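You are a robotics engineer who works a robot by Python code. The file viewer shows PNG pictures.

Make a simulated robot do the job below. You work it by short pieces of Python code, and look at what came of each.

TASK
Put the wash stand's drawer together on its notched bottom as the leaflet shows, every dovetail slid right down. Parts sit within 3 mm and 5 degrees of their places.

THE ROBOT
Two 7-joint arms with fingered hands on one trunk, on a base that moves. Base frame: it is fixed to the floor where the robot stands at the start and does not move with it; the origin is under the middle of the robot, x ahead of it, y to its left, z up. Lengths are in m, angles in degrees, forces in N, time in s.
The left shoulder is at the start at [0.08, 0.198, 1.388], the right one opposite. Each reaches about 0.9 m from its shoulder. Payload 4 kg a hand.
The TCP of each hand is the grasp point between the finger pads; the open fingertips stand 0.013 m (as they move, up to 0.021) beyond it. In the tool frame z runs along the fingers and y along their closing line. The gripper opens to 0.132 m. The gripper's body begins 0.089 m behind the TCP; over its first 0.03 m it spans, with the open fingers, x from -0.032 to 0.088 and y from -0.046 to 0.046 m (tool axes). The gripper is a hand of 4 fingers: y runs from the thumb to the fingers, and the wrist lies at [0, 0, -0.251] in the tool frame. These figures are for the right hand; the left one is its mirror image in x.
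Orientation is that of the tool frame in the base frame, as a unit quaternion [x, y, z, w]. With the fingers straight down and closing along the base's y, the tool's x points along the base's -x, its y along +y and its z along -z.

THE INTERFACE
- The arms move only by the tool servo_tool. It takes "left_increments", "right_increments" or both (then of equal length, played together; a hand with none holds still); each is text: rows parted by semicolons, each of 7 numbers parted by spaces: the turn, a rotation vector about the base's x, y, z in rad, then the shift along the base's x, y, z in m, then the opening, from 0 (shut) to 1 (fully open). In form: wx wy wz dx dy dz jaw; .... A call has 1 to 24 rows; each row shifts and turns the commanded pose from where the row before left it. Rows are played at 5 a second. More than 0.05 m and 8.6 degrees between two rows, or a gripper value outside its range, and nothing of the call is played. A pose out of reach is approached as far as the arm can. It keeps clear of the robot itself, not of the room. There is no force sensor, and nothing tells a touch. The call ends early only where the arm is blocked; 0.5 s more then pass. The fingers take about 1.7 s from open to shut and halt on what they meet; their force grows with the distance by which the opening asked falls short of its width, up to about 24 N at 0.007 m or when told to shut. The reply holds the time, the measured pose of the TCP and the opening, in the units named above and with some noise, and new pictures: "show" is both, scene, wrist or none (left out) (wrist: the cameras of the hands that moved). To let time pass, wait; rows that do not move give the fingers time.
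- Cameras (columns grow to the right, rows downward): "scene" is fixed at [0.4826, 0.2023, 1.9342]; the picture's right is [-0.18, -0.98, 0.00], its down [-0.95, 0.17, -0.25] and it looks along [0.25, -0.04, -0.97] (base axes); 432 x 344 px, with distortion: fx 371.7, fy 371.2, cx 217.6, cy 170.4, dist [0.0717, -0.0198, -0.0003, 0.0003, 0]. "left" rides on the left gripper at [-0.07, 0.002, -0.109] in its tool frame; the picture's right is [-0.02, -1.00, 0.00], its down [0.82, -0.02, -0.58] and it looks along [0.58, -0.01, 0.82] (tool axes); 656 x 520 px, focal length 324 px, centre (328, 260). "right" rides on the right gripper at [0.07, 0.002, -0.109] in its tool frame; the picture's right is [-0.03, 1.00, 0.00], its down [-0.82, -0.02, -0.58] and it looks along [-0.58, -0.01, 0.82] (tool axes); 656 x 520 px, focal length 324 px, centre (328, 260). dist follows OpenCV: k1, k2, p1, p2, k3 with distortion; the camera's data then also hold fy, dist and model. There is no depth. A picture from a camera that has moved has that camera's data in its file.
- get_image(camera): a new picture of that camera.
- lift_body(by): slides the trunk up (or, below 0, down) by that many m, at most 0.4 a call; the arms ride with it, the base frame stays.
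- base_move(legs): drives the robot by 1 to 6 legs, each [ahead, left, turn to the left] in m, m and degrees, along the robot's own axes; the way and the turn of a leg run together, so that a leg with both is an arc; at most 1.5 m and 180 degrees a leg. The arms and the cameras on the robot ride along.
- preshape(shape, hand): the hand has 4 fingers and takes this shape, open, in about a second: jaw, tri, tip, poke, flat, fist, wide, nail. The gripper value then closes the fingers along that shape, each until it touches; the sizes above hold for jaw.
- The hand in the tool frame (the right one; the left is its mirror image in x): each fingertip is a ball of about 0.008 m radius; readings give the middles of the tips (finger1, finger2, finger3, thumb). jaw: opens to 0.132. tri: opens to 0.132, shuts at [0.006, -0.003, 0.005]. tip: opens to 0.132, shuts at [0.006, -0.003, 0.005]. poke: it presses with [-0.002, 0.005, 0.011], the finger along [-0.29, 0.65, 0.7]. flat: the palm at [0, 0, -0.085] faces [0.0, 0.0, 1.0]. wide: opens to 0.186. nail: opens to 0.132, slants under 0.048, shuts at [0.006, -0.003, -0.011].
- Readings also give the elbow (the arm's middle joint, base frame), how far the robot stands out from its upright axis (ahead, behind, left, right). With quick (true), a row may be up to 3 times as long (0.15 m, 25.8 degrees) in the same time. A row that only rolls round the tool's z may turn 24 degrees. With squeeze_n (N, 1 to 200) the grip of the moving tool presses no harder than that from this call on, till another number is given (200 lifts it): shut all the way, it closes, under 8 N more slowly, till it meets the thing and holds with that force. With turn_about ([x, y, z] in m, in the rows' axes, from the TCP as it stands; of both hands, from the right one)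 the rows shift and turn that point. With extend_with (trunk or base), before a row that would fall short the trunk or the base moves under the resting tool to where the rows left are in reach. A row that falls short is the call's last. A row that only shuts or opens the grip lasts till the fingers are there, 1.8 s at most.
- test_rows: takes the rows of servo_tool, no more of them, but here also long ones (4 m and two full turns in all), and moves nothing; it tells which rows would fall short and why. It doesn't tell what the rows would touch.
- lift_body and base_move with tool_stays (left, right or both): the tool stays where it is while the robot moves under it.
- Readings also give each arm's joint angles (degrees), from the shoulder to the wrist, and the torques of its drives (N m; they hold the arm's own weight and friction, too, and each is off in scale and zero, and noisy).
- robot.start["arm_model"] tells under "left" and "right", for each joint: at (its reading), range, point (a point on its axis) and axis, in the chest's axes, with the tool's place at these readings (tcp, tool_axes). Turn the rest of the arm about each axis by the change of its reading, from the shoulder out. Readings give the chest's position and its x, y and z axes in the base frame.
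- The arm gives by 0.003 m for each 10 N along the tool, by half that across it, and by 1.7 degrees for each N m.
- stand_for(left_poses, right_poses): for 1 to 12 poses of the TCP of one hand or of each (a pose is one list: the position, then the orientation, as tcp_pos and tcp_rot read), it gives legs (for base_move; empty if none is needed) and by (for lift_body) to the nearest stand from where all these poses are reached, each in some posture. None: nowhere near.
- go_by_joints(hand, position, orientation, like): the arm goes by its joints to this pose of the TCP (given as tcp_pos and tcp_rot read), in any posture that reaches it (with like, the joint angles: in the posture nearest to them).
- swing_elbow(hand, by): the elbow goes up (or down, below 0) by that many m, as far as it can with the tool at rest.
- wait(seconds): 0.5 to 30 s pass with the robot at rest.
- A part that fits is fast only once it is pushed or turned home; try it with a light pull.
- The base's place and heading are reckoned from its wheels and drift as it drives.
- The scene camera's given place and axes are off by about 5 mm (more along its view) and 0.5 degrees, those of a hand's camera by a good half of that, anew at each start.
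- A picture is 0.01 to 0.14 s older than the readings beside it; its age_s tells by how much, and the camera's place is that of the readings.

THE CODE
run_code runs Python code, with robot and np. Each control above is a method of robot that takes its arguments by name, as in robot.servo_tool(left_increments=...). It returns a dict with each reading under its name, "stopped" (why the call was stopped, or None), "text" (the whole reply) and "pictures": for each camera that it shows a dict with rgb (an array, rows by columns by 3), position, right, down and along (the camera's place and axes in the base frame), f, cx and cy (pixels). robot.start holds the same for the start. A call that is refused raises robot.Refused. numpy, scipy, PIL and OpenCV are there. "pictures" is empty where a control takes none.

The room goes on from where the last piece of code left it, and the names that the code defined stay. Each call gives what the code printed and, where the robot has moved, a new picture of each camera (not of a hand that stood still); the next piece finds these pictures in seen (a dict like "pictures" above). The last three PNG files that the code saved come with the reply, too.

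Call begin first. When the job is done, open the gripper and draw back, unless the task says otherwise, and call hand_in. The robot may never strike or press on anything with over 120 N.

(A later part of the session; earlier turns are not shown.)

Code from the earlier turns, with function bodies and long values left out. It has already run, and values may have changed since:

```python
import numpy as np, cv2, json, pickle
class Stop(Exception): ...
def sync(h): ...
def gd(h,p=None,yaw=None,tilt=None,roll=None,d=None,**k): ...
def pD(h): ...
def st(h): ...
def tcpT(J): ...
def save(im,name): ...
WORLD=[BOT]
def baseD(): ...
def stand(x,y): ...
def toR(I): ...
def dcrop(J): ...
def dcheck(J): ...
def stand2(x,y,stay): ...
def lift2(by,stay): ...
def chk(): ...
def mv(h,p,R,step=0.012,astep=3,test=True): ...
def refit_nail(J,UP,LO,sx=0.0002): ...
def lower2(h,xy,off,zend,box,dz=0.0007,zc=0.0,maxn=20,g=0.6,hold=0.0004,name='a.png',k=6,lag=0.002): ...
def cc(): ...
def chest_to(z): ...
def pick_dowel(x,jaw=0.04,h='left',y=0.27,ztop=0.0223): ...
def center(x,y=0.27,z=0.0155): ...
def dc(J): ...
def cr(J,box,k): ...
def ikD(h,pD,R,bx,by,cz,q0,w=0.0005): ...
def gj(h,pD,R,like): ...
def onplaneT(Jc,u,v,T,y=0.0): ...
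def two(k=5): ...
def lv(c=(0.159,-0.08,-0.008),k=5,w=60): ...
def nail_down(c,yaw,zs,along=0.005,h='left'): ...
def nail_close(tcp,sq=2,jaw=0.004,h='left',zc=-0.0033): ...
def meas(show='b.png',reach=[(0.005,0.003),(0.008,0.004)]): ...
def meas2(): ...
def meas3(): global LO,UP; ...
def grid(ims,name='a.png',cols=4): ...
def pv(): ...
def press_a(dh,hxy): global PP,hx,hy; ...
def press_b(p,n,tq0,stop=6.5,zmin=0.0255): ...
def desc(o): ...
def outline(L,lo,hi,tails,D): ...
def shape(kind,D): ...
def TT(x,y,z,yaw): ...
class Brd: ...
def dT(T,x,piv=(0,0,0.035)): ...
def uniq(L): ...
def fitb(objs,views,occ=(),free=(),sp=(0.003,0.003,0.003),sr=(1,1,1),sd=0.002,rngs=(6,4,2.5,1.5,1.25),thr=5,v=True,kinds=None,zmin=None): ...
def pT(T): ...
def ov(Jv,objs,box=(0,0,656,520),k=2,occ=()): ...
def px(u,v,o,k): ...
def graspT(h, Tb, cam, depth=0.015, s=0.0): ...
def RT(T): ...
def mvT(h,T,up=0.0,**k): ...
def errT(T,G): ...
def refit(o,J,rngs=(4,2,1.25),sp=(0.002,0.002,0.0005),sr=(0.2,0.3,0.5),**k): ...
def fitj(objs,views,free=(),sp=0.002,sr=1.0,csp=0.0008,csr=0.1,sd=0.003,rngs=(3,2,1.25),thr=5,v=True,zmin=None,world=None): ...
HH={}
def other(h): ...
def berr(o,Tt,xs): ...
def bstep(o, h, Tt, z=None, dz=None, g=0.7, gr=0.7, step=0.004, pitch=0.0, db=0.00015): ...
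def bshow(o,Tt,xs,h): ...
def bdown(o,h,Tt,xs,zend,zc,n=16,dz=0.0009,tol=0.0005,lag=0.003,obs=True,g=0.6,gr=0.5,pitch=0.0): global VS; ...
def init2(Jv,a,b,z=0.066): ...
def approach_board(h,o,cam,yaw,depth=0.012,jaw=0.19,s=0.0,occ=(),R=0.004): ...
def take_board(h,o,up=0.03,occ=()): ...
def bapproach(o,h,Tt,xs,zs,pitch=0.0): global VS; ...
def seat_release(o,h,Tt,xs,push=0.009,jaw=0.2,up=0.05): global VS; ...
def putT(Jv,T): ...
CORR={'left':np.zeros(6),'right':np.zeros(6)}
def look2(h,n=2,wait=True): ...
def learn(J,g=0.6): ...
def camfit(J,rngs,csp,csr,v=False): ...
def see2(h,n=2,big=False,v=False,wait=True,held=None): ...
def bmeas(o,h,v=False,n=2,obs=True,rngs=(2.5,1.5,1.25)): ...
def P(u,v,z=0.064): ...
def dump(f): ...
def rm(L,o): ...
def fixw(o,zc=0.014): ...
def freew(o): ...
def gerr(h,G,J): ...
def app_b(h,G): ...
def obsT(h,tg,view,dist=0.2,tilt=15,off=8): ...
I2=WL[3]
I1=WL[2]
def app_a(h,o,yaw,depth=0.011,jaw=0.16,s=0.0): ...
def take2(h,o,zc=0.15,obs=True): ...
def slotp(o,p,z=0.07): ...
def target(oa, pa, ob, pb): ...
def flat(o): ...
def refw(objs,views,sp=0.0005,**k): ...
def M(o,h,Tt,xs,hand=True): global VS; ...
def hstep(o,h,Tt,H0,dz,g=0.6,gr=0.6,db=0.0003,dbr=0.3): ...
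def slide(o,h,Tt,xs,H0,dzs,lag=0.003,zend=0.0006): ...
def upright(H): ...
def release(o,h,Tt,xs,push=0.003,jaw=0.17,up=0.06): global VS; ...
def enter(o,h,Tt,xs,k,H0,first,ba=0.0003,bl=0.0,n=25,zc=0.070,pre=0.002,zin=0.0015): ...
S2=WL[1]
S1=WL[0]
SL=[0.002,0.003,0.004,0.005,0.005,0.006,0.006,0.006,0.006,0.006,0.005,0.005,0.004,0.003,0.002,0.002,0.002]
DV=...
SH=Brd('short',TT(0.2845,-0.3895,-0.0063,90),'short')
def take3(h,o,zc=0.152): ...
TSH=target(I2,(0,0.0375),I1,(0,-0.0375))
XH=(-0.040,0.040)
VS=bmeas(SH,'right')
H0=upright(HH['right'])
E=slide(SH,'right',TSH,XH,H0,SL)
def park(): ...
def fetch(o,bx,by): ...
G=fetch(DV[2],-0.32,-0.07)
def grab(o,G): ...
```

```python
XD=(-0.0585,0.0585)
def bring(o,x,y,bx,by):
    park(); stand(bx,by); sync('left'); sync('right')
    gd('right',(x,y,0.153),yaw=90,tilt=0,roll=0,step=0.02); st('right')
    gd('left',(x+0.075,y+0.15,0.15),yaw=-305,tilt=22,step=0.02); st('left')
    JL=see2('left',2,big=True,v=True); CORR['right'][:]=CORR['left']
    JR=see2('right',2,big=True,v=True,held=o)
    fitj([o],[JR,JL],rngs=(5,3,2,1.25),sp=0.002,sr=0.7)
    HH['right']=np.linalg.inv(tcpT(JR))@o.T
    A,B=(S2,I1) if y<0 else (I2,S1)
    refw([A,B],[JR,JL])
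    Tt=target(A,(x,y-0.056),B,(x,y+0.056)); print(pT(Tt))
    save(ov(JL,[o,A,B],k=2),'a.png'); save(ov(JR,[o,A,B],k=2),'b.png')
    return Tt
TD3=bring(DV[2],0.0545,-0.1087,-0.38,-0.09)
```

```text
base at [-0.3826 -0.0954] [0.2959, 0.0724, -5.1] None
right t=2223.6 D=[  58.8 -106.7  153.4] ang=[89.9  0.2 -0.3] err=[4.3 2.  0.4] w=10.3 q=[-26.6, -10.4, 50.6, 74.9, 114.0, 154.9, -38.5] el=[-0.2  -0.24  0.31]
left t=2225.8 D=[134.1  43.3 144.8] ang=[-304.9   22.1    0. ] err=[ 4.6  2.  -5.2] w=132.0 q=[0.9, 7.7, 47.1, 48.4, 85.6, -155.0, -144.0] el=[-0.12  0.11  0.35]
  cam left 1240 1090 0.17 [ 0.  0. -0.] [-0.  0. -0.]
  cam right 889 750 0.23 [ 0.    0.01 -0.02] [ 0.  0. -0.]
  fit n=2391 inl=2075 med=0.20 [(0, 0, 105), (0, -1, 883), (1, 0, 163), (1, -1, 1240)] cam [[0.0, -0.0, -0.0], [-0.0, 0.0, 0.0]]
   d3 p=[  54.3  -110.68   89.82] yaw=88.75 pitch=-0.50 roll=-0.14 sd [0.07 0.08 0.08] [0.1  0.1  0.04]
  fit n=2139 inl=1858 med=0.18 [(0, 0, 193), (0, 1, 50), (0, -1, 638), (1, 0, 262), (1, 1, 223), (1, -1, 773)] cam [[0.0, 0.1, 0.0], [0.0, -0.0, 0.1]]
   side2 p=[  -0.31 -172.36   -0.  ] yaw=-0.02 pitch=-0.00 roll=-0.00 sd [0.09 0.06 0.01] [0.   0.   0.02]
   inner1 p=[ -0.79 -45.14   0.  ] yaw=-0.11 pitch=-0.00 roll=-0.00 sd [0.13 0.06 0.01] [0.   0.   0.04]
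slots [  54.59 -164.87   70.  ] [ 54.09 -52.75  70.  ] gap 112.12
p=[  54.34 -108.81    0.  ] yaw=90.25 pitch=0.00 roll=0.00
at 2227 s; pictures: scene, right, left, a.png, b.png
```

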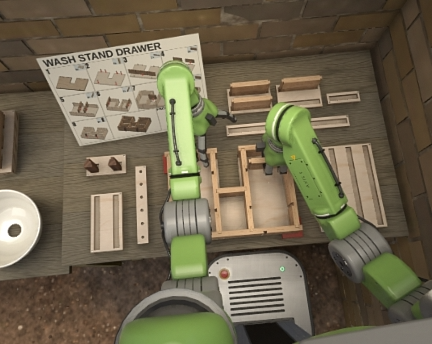

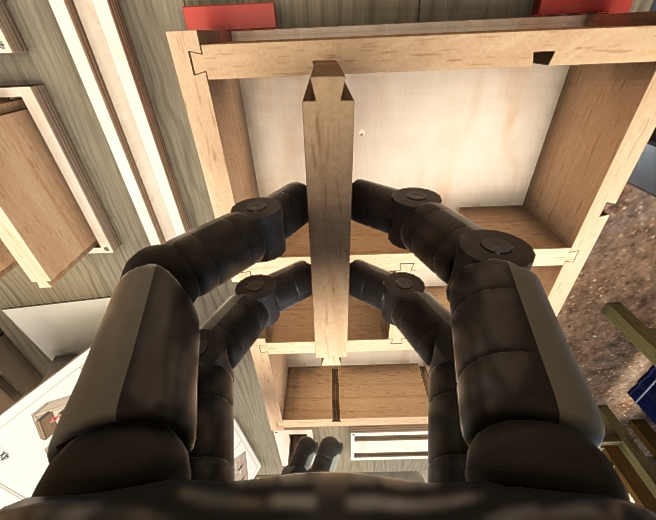

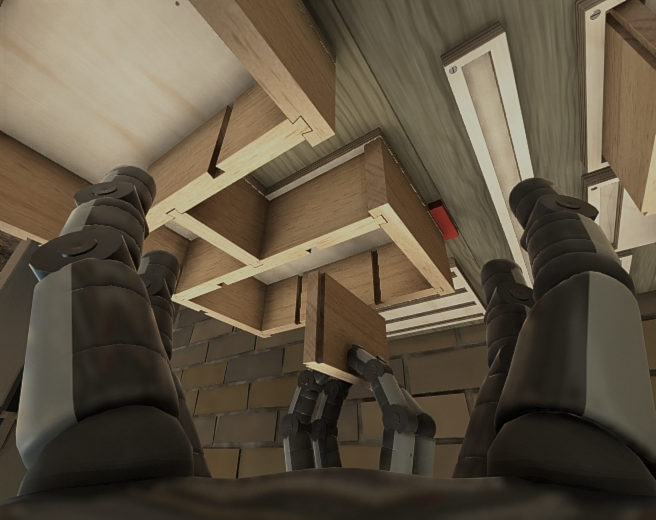

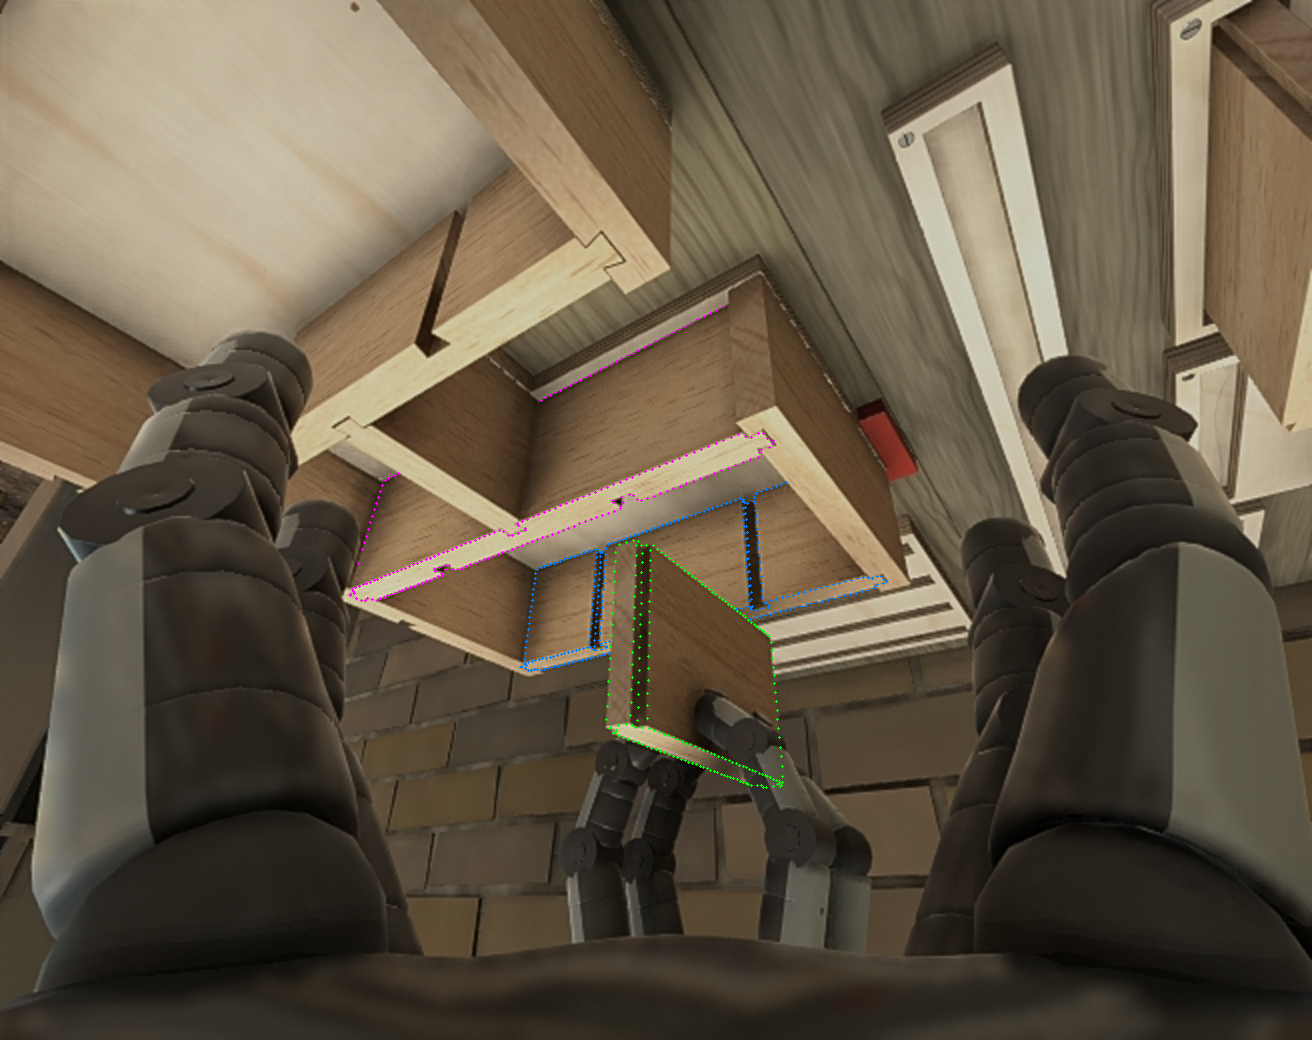

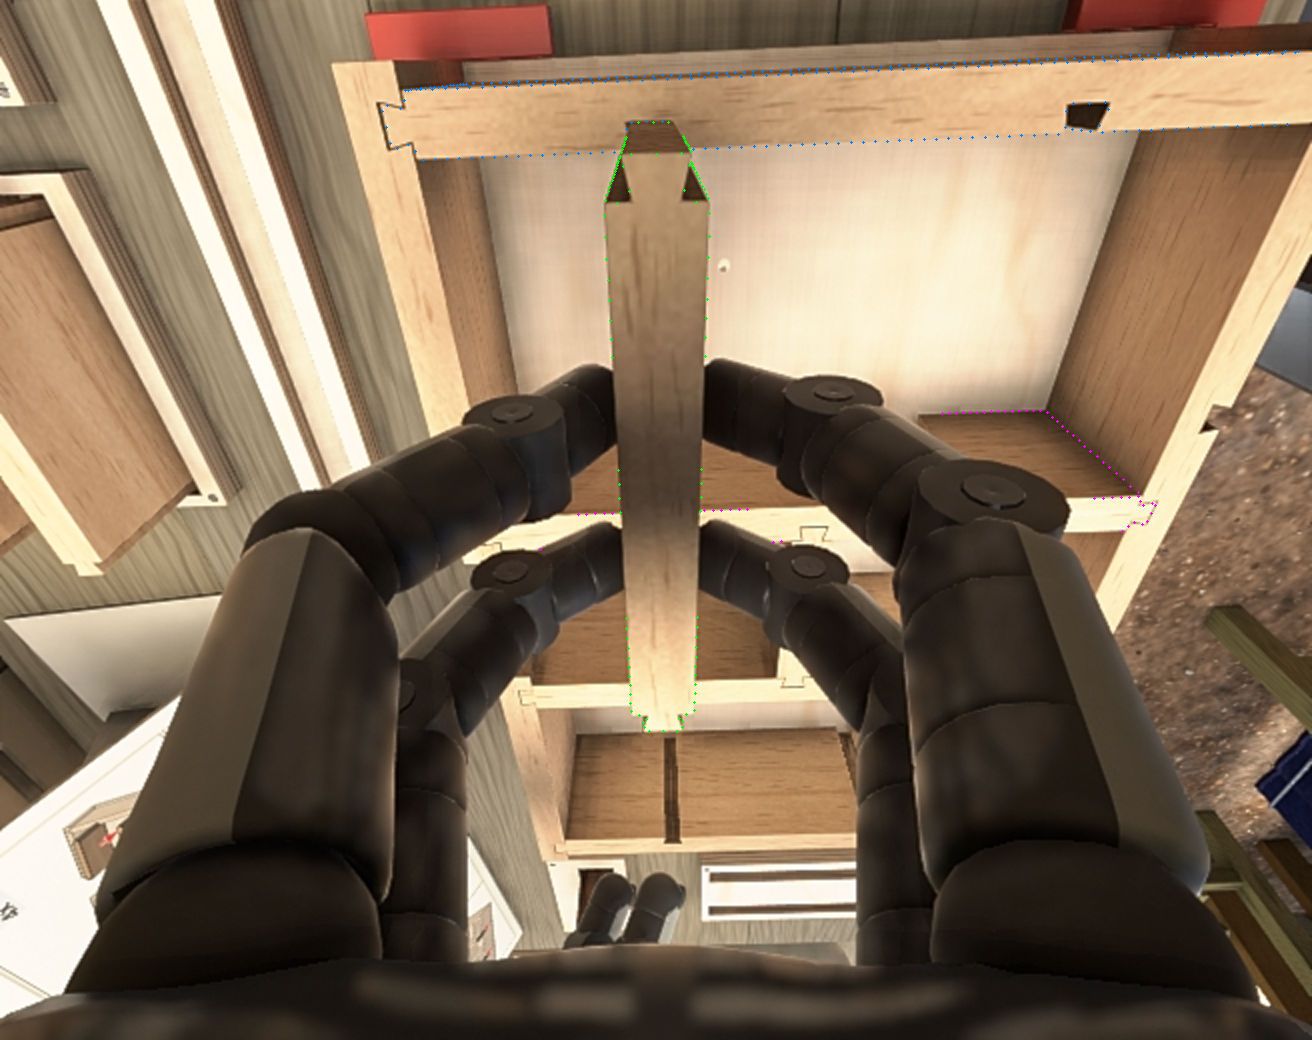

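```python
def insert(o,Tt):
    global VS,H0
    VS=bmeas(o,'right')
    bapproach(o,'right',Tt,XD,(0.084,0.078,0.0755),pitch=-1.7)
    H0=HH['right'].copy()
    E=enter(o,'right',Tt,XD,0,H0,True,ba=0.0001)
    if E is None: return False
    E=enter(o,'right',Tt,XD,1,H0,False,ba=0.0001,n=16)
    if E is None: return False
    H0=upright(HH['right'])
    E=slide(o,'right',Tt,XD,H0,SL)
    if E[:,2].max()>0.0012: return False
    release(o,'right',Tt,XD); o.T=Tt.copy()
    save(cr(VS[0],(180,20,480,320),5),'a.png'); return True
print(insert(DV[2],TD3))
```

```text
[[-1.47, -1.82, 89.32], [1.59, -1.85, 90.28]] roll -0.12 [10.7 16.   5.7]
   [[0.03, -0.23, 82.47], [-0.37, -0.28, 85.9]] roll -0.05 [10.5 16.   5.7]
   [[-0.2, -0.66, 75.66], [-0.12, -0.7, 78.67]] roll 0.03 [10.4 15.3  6.2]
   [[-0.08, -0.14, 74.73], [0.01, -0.18, 77.75]] roll 0.01 [10.  15.5  6.1]
   [[-0.08, -0.3, 72.62], [0.0, -0.34, 75.62]] roll 0.03 [10.5 15.7  6.1] hand lean(x,y) [ 0.56 -0.98]
   [[-0.33, -1.03, 71.25], [-0.65, -1.07, 74.39]] roll 0.07 [10.2 15.6  5.8] hand lean(x,y) [ 0.41 -1.07]
   [[0.01, -0.36, 70.95], [0.05, -0.39, 73.84]] roll 0.09 [10.5 15.6  6.2] hand lean(x,y) [ 0.58 -1.  ]
   [[0.07, 0.12, 70.18], [0.13, 0.09, 72.96]] roll 0.08 [10.3 15.4  5.8] hand lean(x,y) [ 0.57 -0.99]
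   [[0.05, 0.09, 70.14], [0.11, 0.06, 72.92]] roll 0.09 [10.9 15.5  5.9] hand lean(x,y) [ 0.57 -0.99]
   [[-0.02, 0.16, 69.2], [0.14, 0.12, 72.08]] roll 0.13 [10.4 15.2  6.2] hand lean(x,y) [ 0.58 -0.99]
   [[-0.14, -0.37, 68.21], [0.06, -0.4, 71.13]] roll 0.19 [10.  15.8  5.8] hand lean(x,y) [ 0.59 -0.99]
  end 0 in
   [[-0.21, 0.01, 68.35], [0.07, -0.02, 71.15]] roll 0.24 [10.4 16.   6.2] hand lean(x,y) [ 0.6  -0.99]
   [[-0.19, -0.39, 67.47], [-0.45, -0.43, 70.28]] roll 0.37 [10.6 15.7  5.9] hand lean(x,y) [ 0.6  -0.98]
   [[-0.07, 0.73, 66.05], [0.68, 0.67, 69.77]] roll 0.56 [11.  16.4  5.6] hand lean(x,y) [ 0.23 -1.35]
   [[-0.09, 0.68, 65.7], [0.14, 0.65, 68.55]] roll 0.62 [11.  15.3  5.6] hand lean(x,y) [ 0.39 -1.2 ]
   [[-0.08, 0.39, 64.74], [0.05, 0.34, 67.96]] roll 0.48 [10.7 15.8  6. ] hand lean(x,y) [ 0.36 -1.27]
  end 1 in
   [[0.03, 0.1, 63.5], [-0.16, 0.08, 65.23]] roll -0.06 [10.8 15.5  6.1] hand lean(x,y) [ 0.22 -0.38]
   [[-0.04, 0.41, 60.06], [-0.22, 0.41, 61.43]] roll 0.06 [10.3 15.7  6.2] hand lean(x,y) [ 0.2  -0.34]
   [[-0.05, 0.48, 57.17], [-0.19, 0.47, 58.2]] roll -0.01 [10.  14.8  6. ] hand lean(x,y) [ 0.17 -0.29]
   [[-0.07, 0.54, 51.61], [-0.2, 0.53, 52.69]] roll 0.08 [10.2 15.5  5.9] hand lean(x,y) [ 0.18 -0.29]
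   [[0.09, 0.35, 46.72], [-0.09, 0.33, 48.46]] roll 0.56 [11.1 15.9  6.3] hand lean(x,y) [ 0.33 -0.41]
   [[0.1, -0.06, 41.5], [-0.11, -0.06, 42.27]] roll 0.16 [ 9.7 14.   5.4] hand lean(x,y) [-0.08  0.19]
   [[-0.08, 0.2, 34.76], [-0.11, 0.2, 35.8]] roll -0.17 [ 9.9 14.7  5.8] hand lean(x,y) [-0.17  0.42]
   [[0.02, 0.09, 28.99], [0.08, 0.09, 29.76]] roll -0.32 [10.1 14.4  6.1] hand lean(x,y) [-0.19  0.44]
   [[-0.13, 0.86, 22.73], [-0.05, 0.85, 23.91]] roll -0.15 [10.4 14.8  6. ] hand lean(x,y) [-0.14  0.11]
   [[-0.19, 0.78, 16.57], [-0.14, 0.78, 17.71]] roll -0.19 [10.6 15.   5.8] hand lean(x,y) [-0.11  0.17]
   [[-0.15, 0.64, 11.79], [-0.04, 0.64, 12.51]] roll -0.24 [10.3 14.6  6. ] hand lean(x,y) [-0.38  0.08]
   [[-0.11, 0.52, 6.66], [0.15, 0.51, 7.78]] roll 0.30 [11.3 15.3  6.7] hand lean(x,y) [-0.16 -0.22]
   [[-0.35, 0.21, 3.51], [-0.24, 0.21, 4.59]] roll 0.60 [ 9.6 13.6  5.7] hand lean(x,y) [-0.17 -0.3 ]
   [[-0.37, 0.6, -0.55], [-0.09, 0.6, 0.38]] roll 0.34 [10.3 14.7  5.6] hand lean(x,y) [-0.25 -0.14]
   [[-0.31, 0.62, -0.68], [-0.31, 0.62, -0.02]] roll 0.20 [ 8.1 11.1  4.4] hand lean(x,y) [-0.41 -0.12]
  fit n=2356 inl=1906 med=0.23 [(0, 0, 89), (0, -1, 971), (1, 0, 96), (1, -1, 1200)] cam [[0.4, -0.0, -0.3], [0.0, -0.0, -0.0]]
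   d3 p=[  54.28 -108.66   -0.12] yaw=90.29 pitch=-0.20 roll=0.13 sd [0.13 0.14 0.13] [0.15 0.2  0.07]
[[-0.02, 0.15, -0.32], [-0.1, 0.15, 0.08]]
True
at 2265 s; pictures: scene, right, a.png
```

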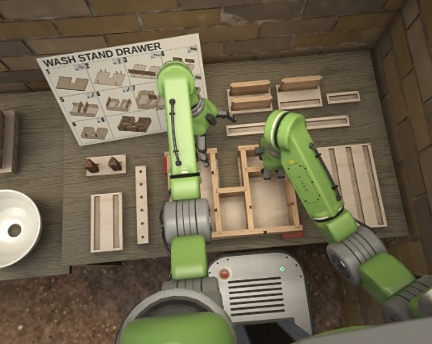

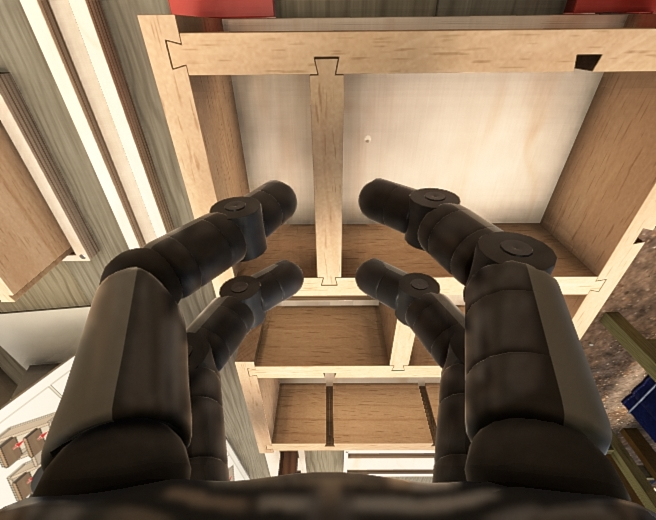

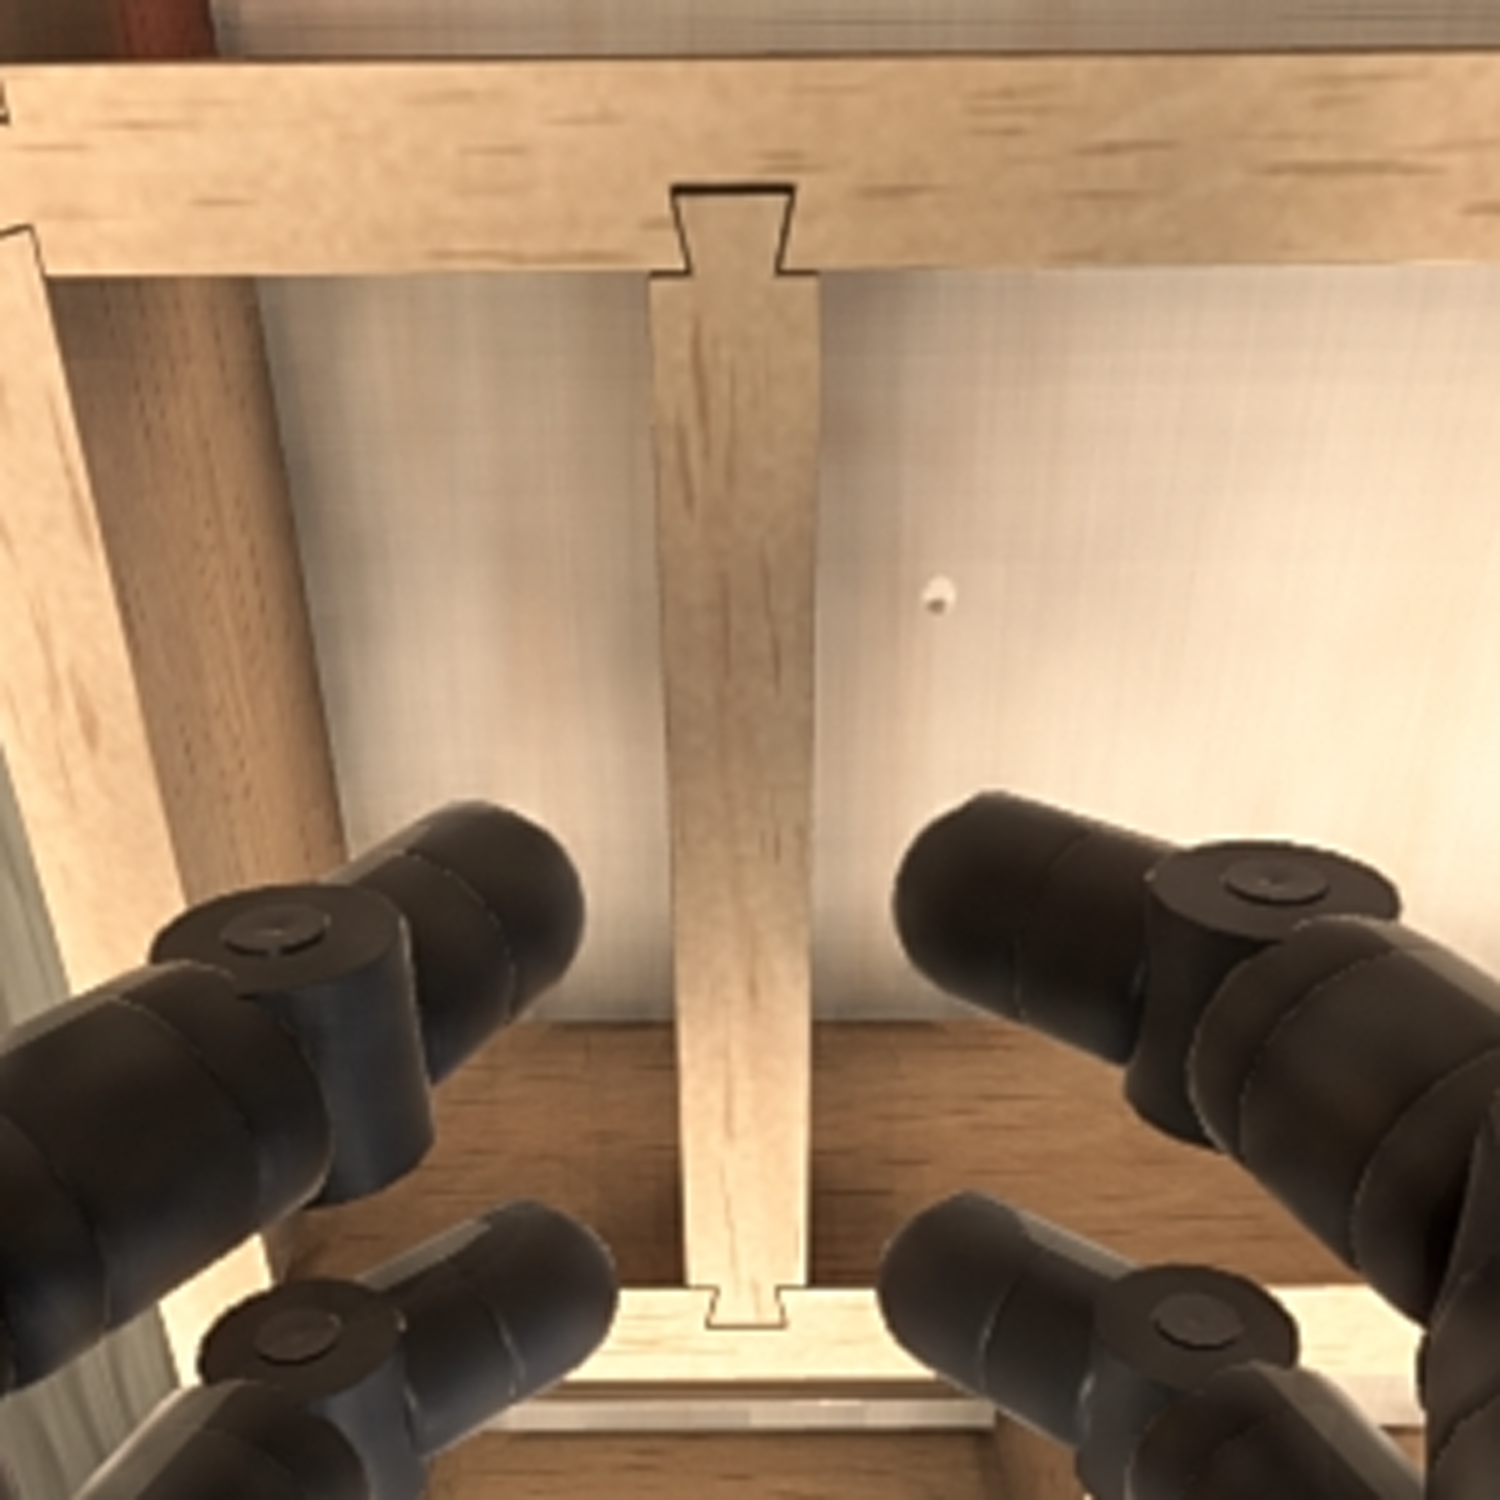

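```python
G=fetch(DV[3],-0.29,-0.06)
grab(DV[3],G)
```

```text
base at [-0.2928 -0.0612] [0.3887, 0.0974, -5.1] None
  cam left 1635 1435 0.19 [-0.01  0.   -0.  ] [-0. -0.  0.]
  cam right 473 426 0.19 [ 0.01  0.   -0.  ] [-0.  0. -0.]
  cam right 416 340 0.21 [ 0.64 -2.06  0.81] [-0.21  0.08 -0.23]
  cam right 332 294 0.24 [ 0.31 -0.79  1.09] [-0.18  0.35 -0.14]
  grasp err [ -0.2   0.4 -40.8] [ 0.01 -0.42  0.4 ]
right t=2277.2 D=[ 336.8 -240.7   96.6] ang=[90.6 -0.1  0.1] err=[ 6.5  7.6 -1.1] w=20.9 q=[-0.8, 32.2, 14.8, 51.6, 138.2, 121.9, -40.9] el=[ 0.03 -0.25  0.34]
  cam right 285 258 0.21 [-0.1   0.32 -0.17] [-0.06 -0.06 -0.05]
  grasp err [  0.   -0.2 -40.2] [-0.01 -0.23  0.4 ]
  cam right 276 249 0.18 [-0.25  0.3  -0.21] [ 0.03 -0.08 -0.04]
  grasp err [ -0.   -1.  -23.2] [-0.02  0.1  -0.09]
  cam right 263 242 0.16 [-0.54 -0.26 -0.49] [ 0.06 -0.02 -0.06]
  grasp err [  0.5   0.4 -12.1] [-0.01  0.28 -0.1 ]
  cam right 214 197 0.19 [1.32 0.16 0.45] [ 0.04 -0.05 -0.01]
  grasp err [-0.9  0.7 -0.2] [ 0.01 -0.45 -0.07]
right t=2283.0 D=[ 337.3 -240.8   56.8] ang=[91.  -0.1 -0.3] err=[ 7.   7.5 -0.9] w=20.9 q=[-0.8, 35.4, 8.6, 48.8, 142.7, 113.6, -36.9] el=[ 0.03 -0.25  0.33]
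right t=2285.2 D=[ 337.2 -240.8   56.5] ang=[91.  -0.1 -0.3] err=[ 6.9  7.5 -1.2] w=10.7 q=[-0.8, 35.4, 8.6, 48.8, 142.7, 113.6, -36.9] el=[ 0.03 -0.25  0.33]
  fit n=96 inl=84 med=0.14 [(0, 0, 96)] cam [[-0.0, -0.0, 0.0]]
   d4 p=[ 332.38 -246.94   89.4 ] yaw=89.57 pitch=-0.62 roll=-0.08 sd [0.07 0.1  0.47] [0.18 0.11 0.05]
[[-0.9999 -0.0085  0.01   -0.0014]
 [-0.0084  0.9999  0.008  -0.0001]
 [-0.0101  0.0079 -0.9999  0.065 ]
 [ 0.      0.      0.      1.    ]]
right t=2288.9 D=[ 338.8 -240.3  153.9] ang=[91.  -0.1 -0.3] err=[7.7 8.6 1.9] w=10.7 q=[-0.8, 31.8, 21.9, 54.4, 127.2, 138.6, -52.3] el=[ 0.04 -0.25  0.35]
at 2289 s; pictures: scene, right, left, a.png, b.png
```

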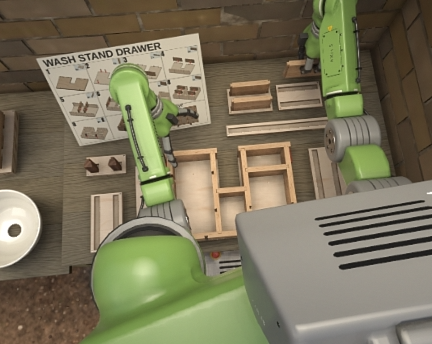

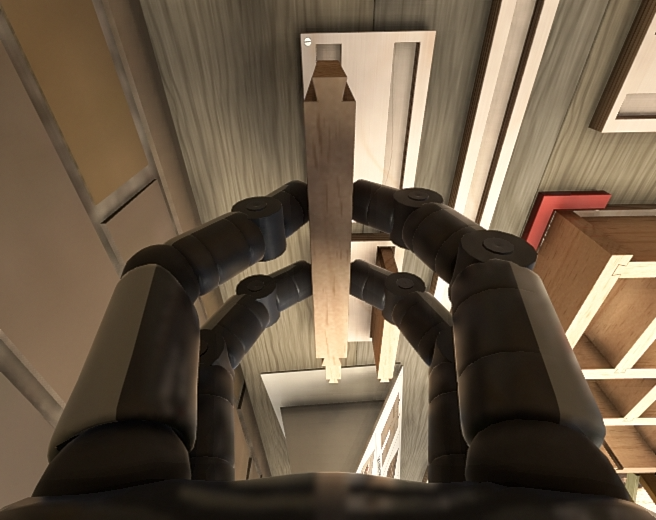

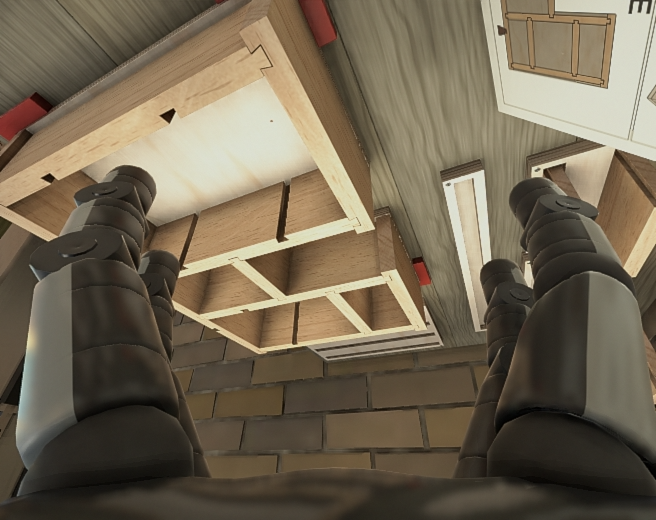

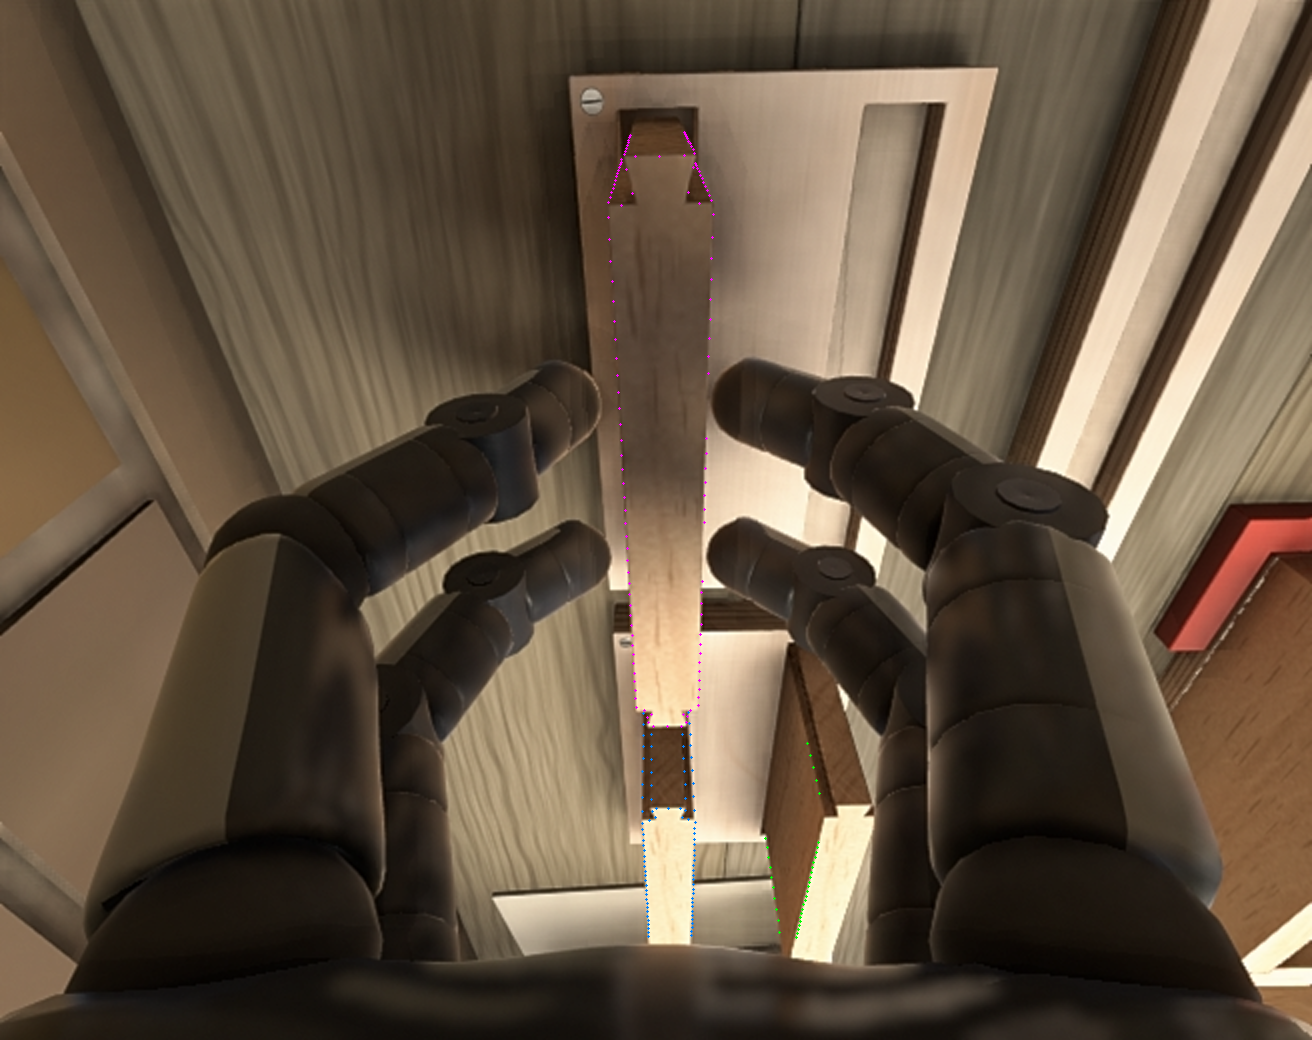

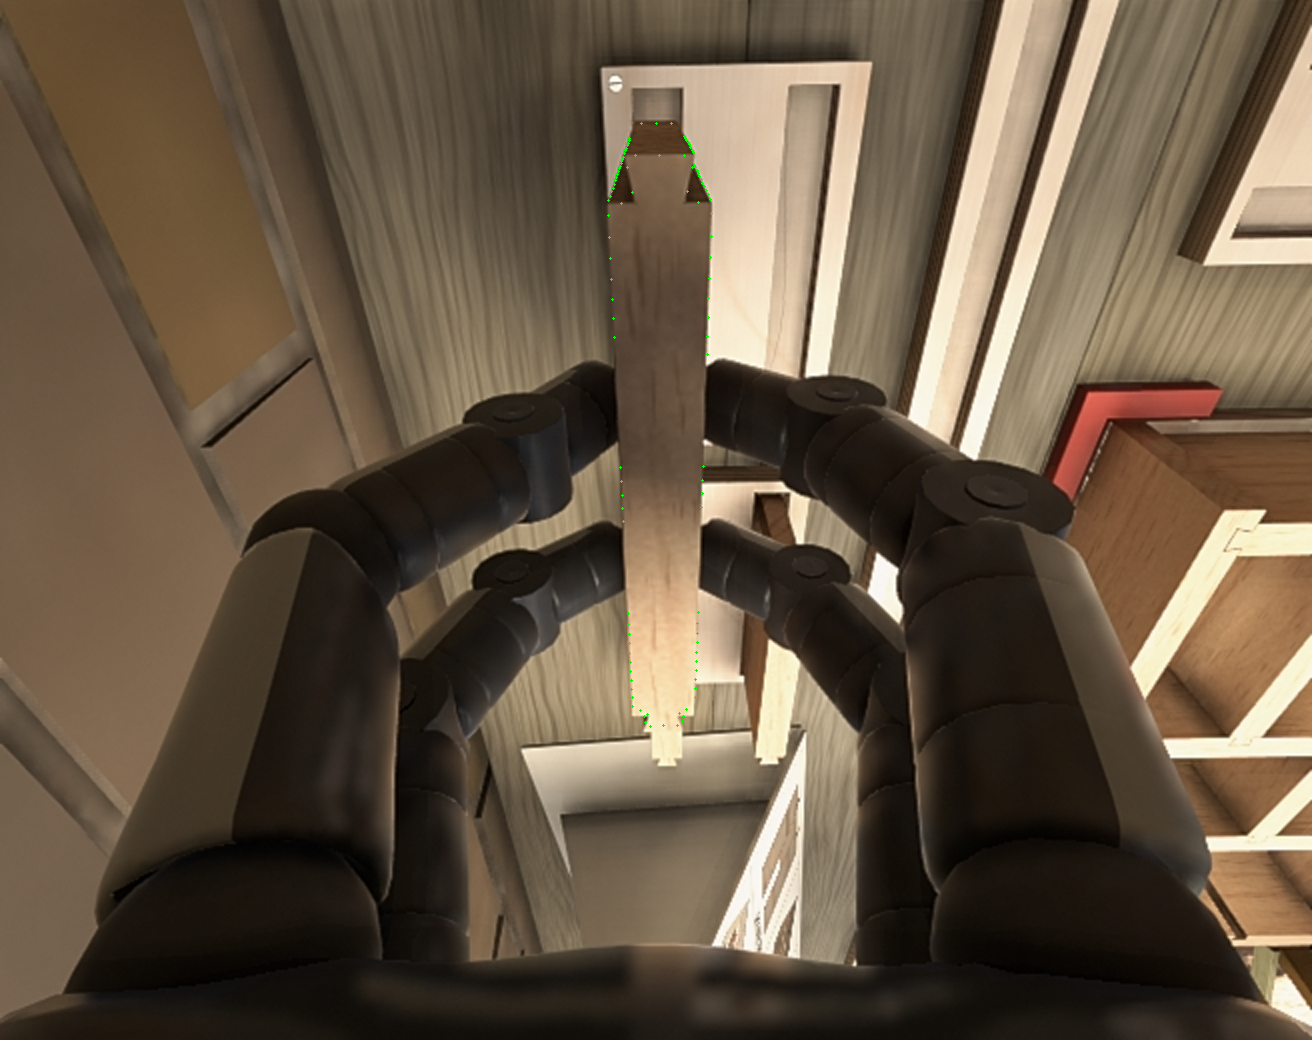

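```python
TD4=bring(DV[3],-0.0553,-0.1087,-0.48,-0.09)
```

```text
base at [-0.4762 -0.0901] [0.2033, 0.0871, -5.1] None
right t=2296.6 D=[ -55.1 -105.9  151.8] ang=[89.9  0.1 -0.2] err=[ 0.2  2.8 -1.2] w=10.1 q=[-27.8, -12.0, 48.6, 79.0, 113.1, 155.8, -38.3] el=[-0.31 -0.24  0.31]
left t=2298.2 D=[ 22.1  41.5 148. ] ang=[-305.    21.8   -0.2] err=[ 2.4  0.2 -2. ] w=132.0 q=[0.8, 1.7, 54.9, 45.7, 82.9, -152.4, -146.5] el=[-0.23  0.11  0.35]
  cam left 1155 1005 0.18 [-0.01  0.    0.  ] [-0. -0.  0.]
  cam right 866 735 0.24 [ 0.01 -0.   -0.02] [ 0.01 -0.   -0.  ]
  fit n=2268 inl=1973 med=0.20 [(0, 0, 97), (0, -1, 861), (1, 0, 166), (1, -1, 1144)] cam [[0.1, -0.0, 0.0], [-0.0, 0.0, 0.0]]
   d4 p=[ -58.54 -109.52   88.62] yaw=88.40 pitch=-1.18 roll=0.05 sd [0.07 0.08 0.08] [0.1  0.1  0.04]
  fit n=2024 inl=1737 med=0.18 [(0, 0, 178), (0, 1, 30), (0, -1, 660), (1, 0, 186), (1, 1, 246), (1, -1, 724)] cam [[-0.0, 0.1, -0.0], [0.0, -0.0, 0.0]]
   side2 p=[  -0.13 -172.21    0.  ] yaw=0.03 pitch=-0.00 roll=-0.00 sd [0.09 0.05 0.01] [0.   0.   0.03]
   inner1 p=[ -0.74 -45.22   0.  ] yaw=-0.16 pitch=-0.00 roll=-0.00 sd [0.08 0.06 0.01] [0.   0.   0.04]
slots [ -55.03 -164.74   70.  ] [-55.66 -52.57  70.  ] gap 112.17
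p=[ -55.35 -108.65    0.  ] yaw=90.32 pitch=0.00 roll=0.00
at 2299 s; pictures: scene, right, left, a.png, b.png
```

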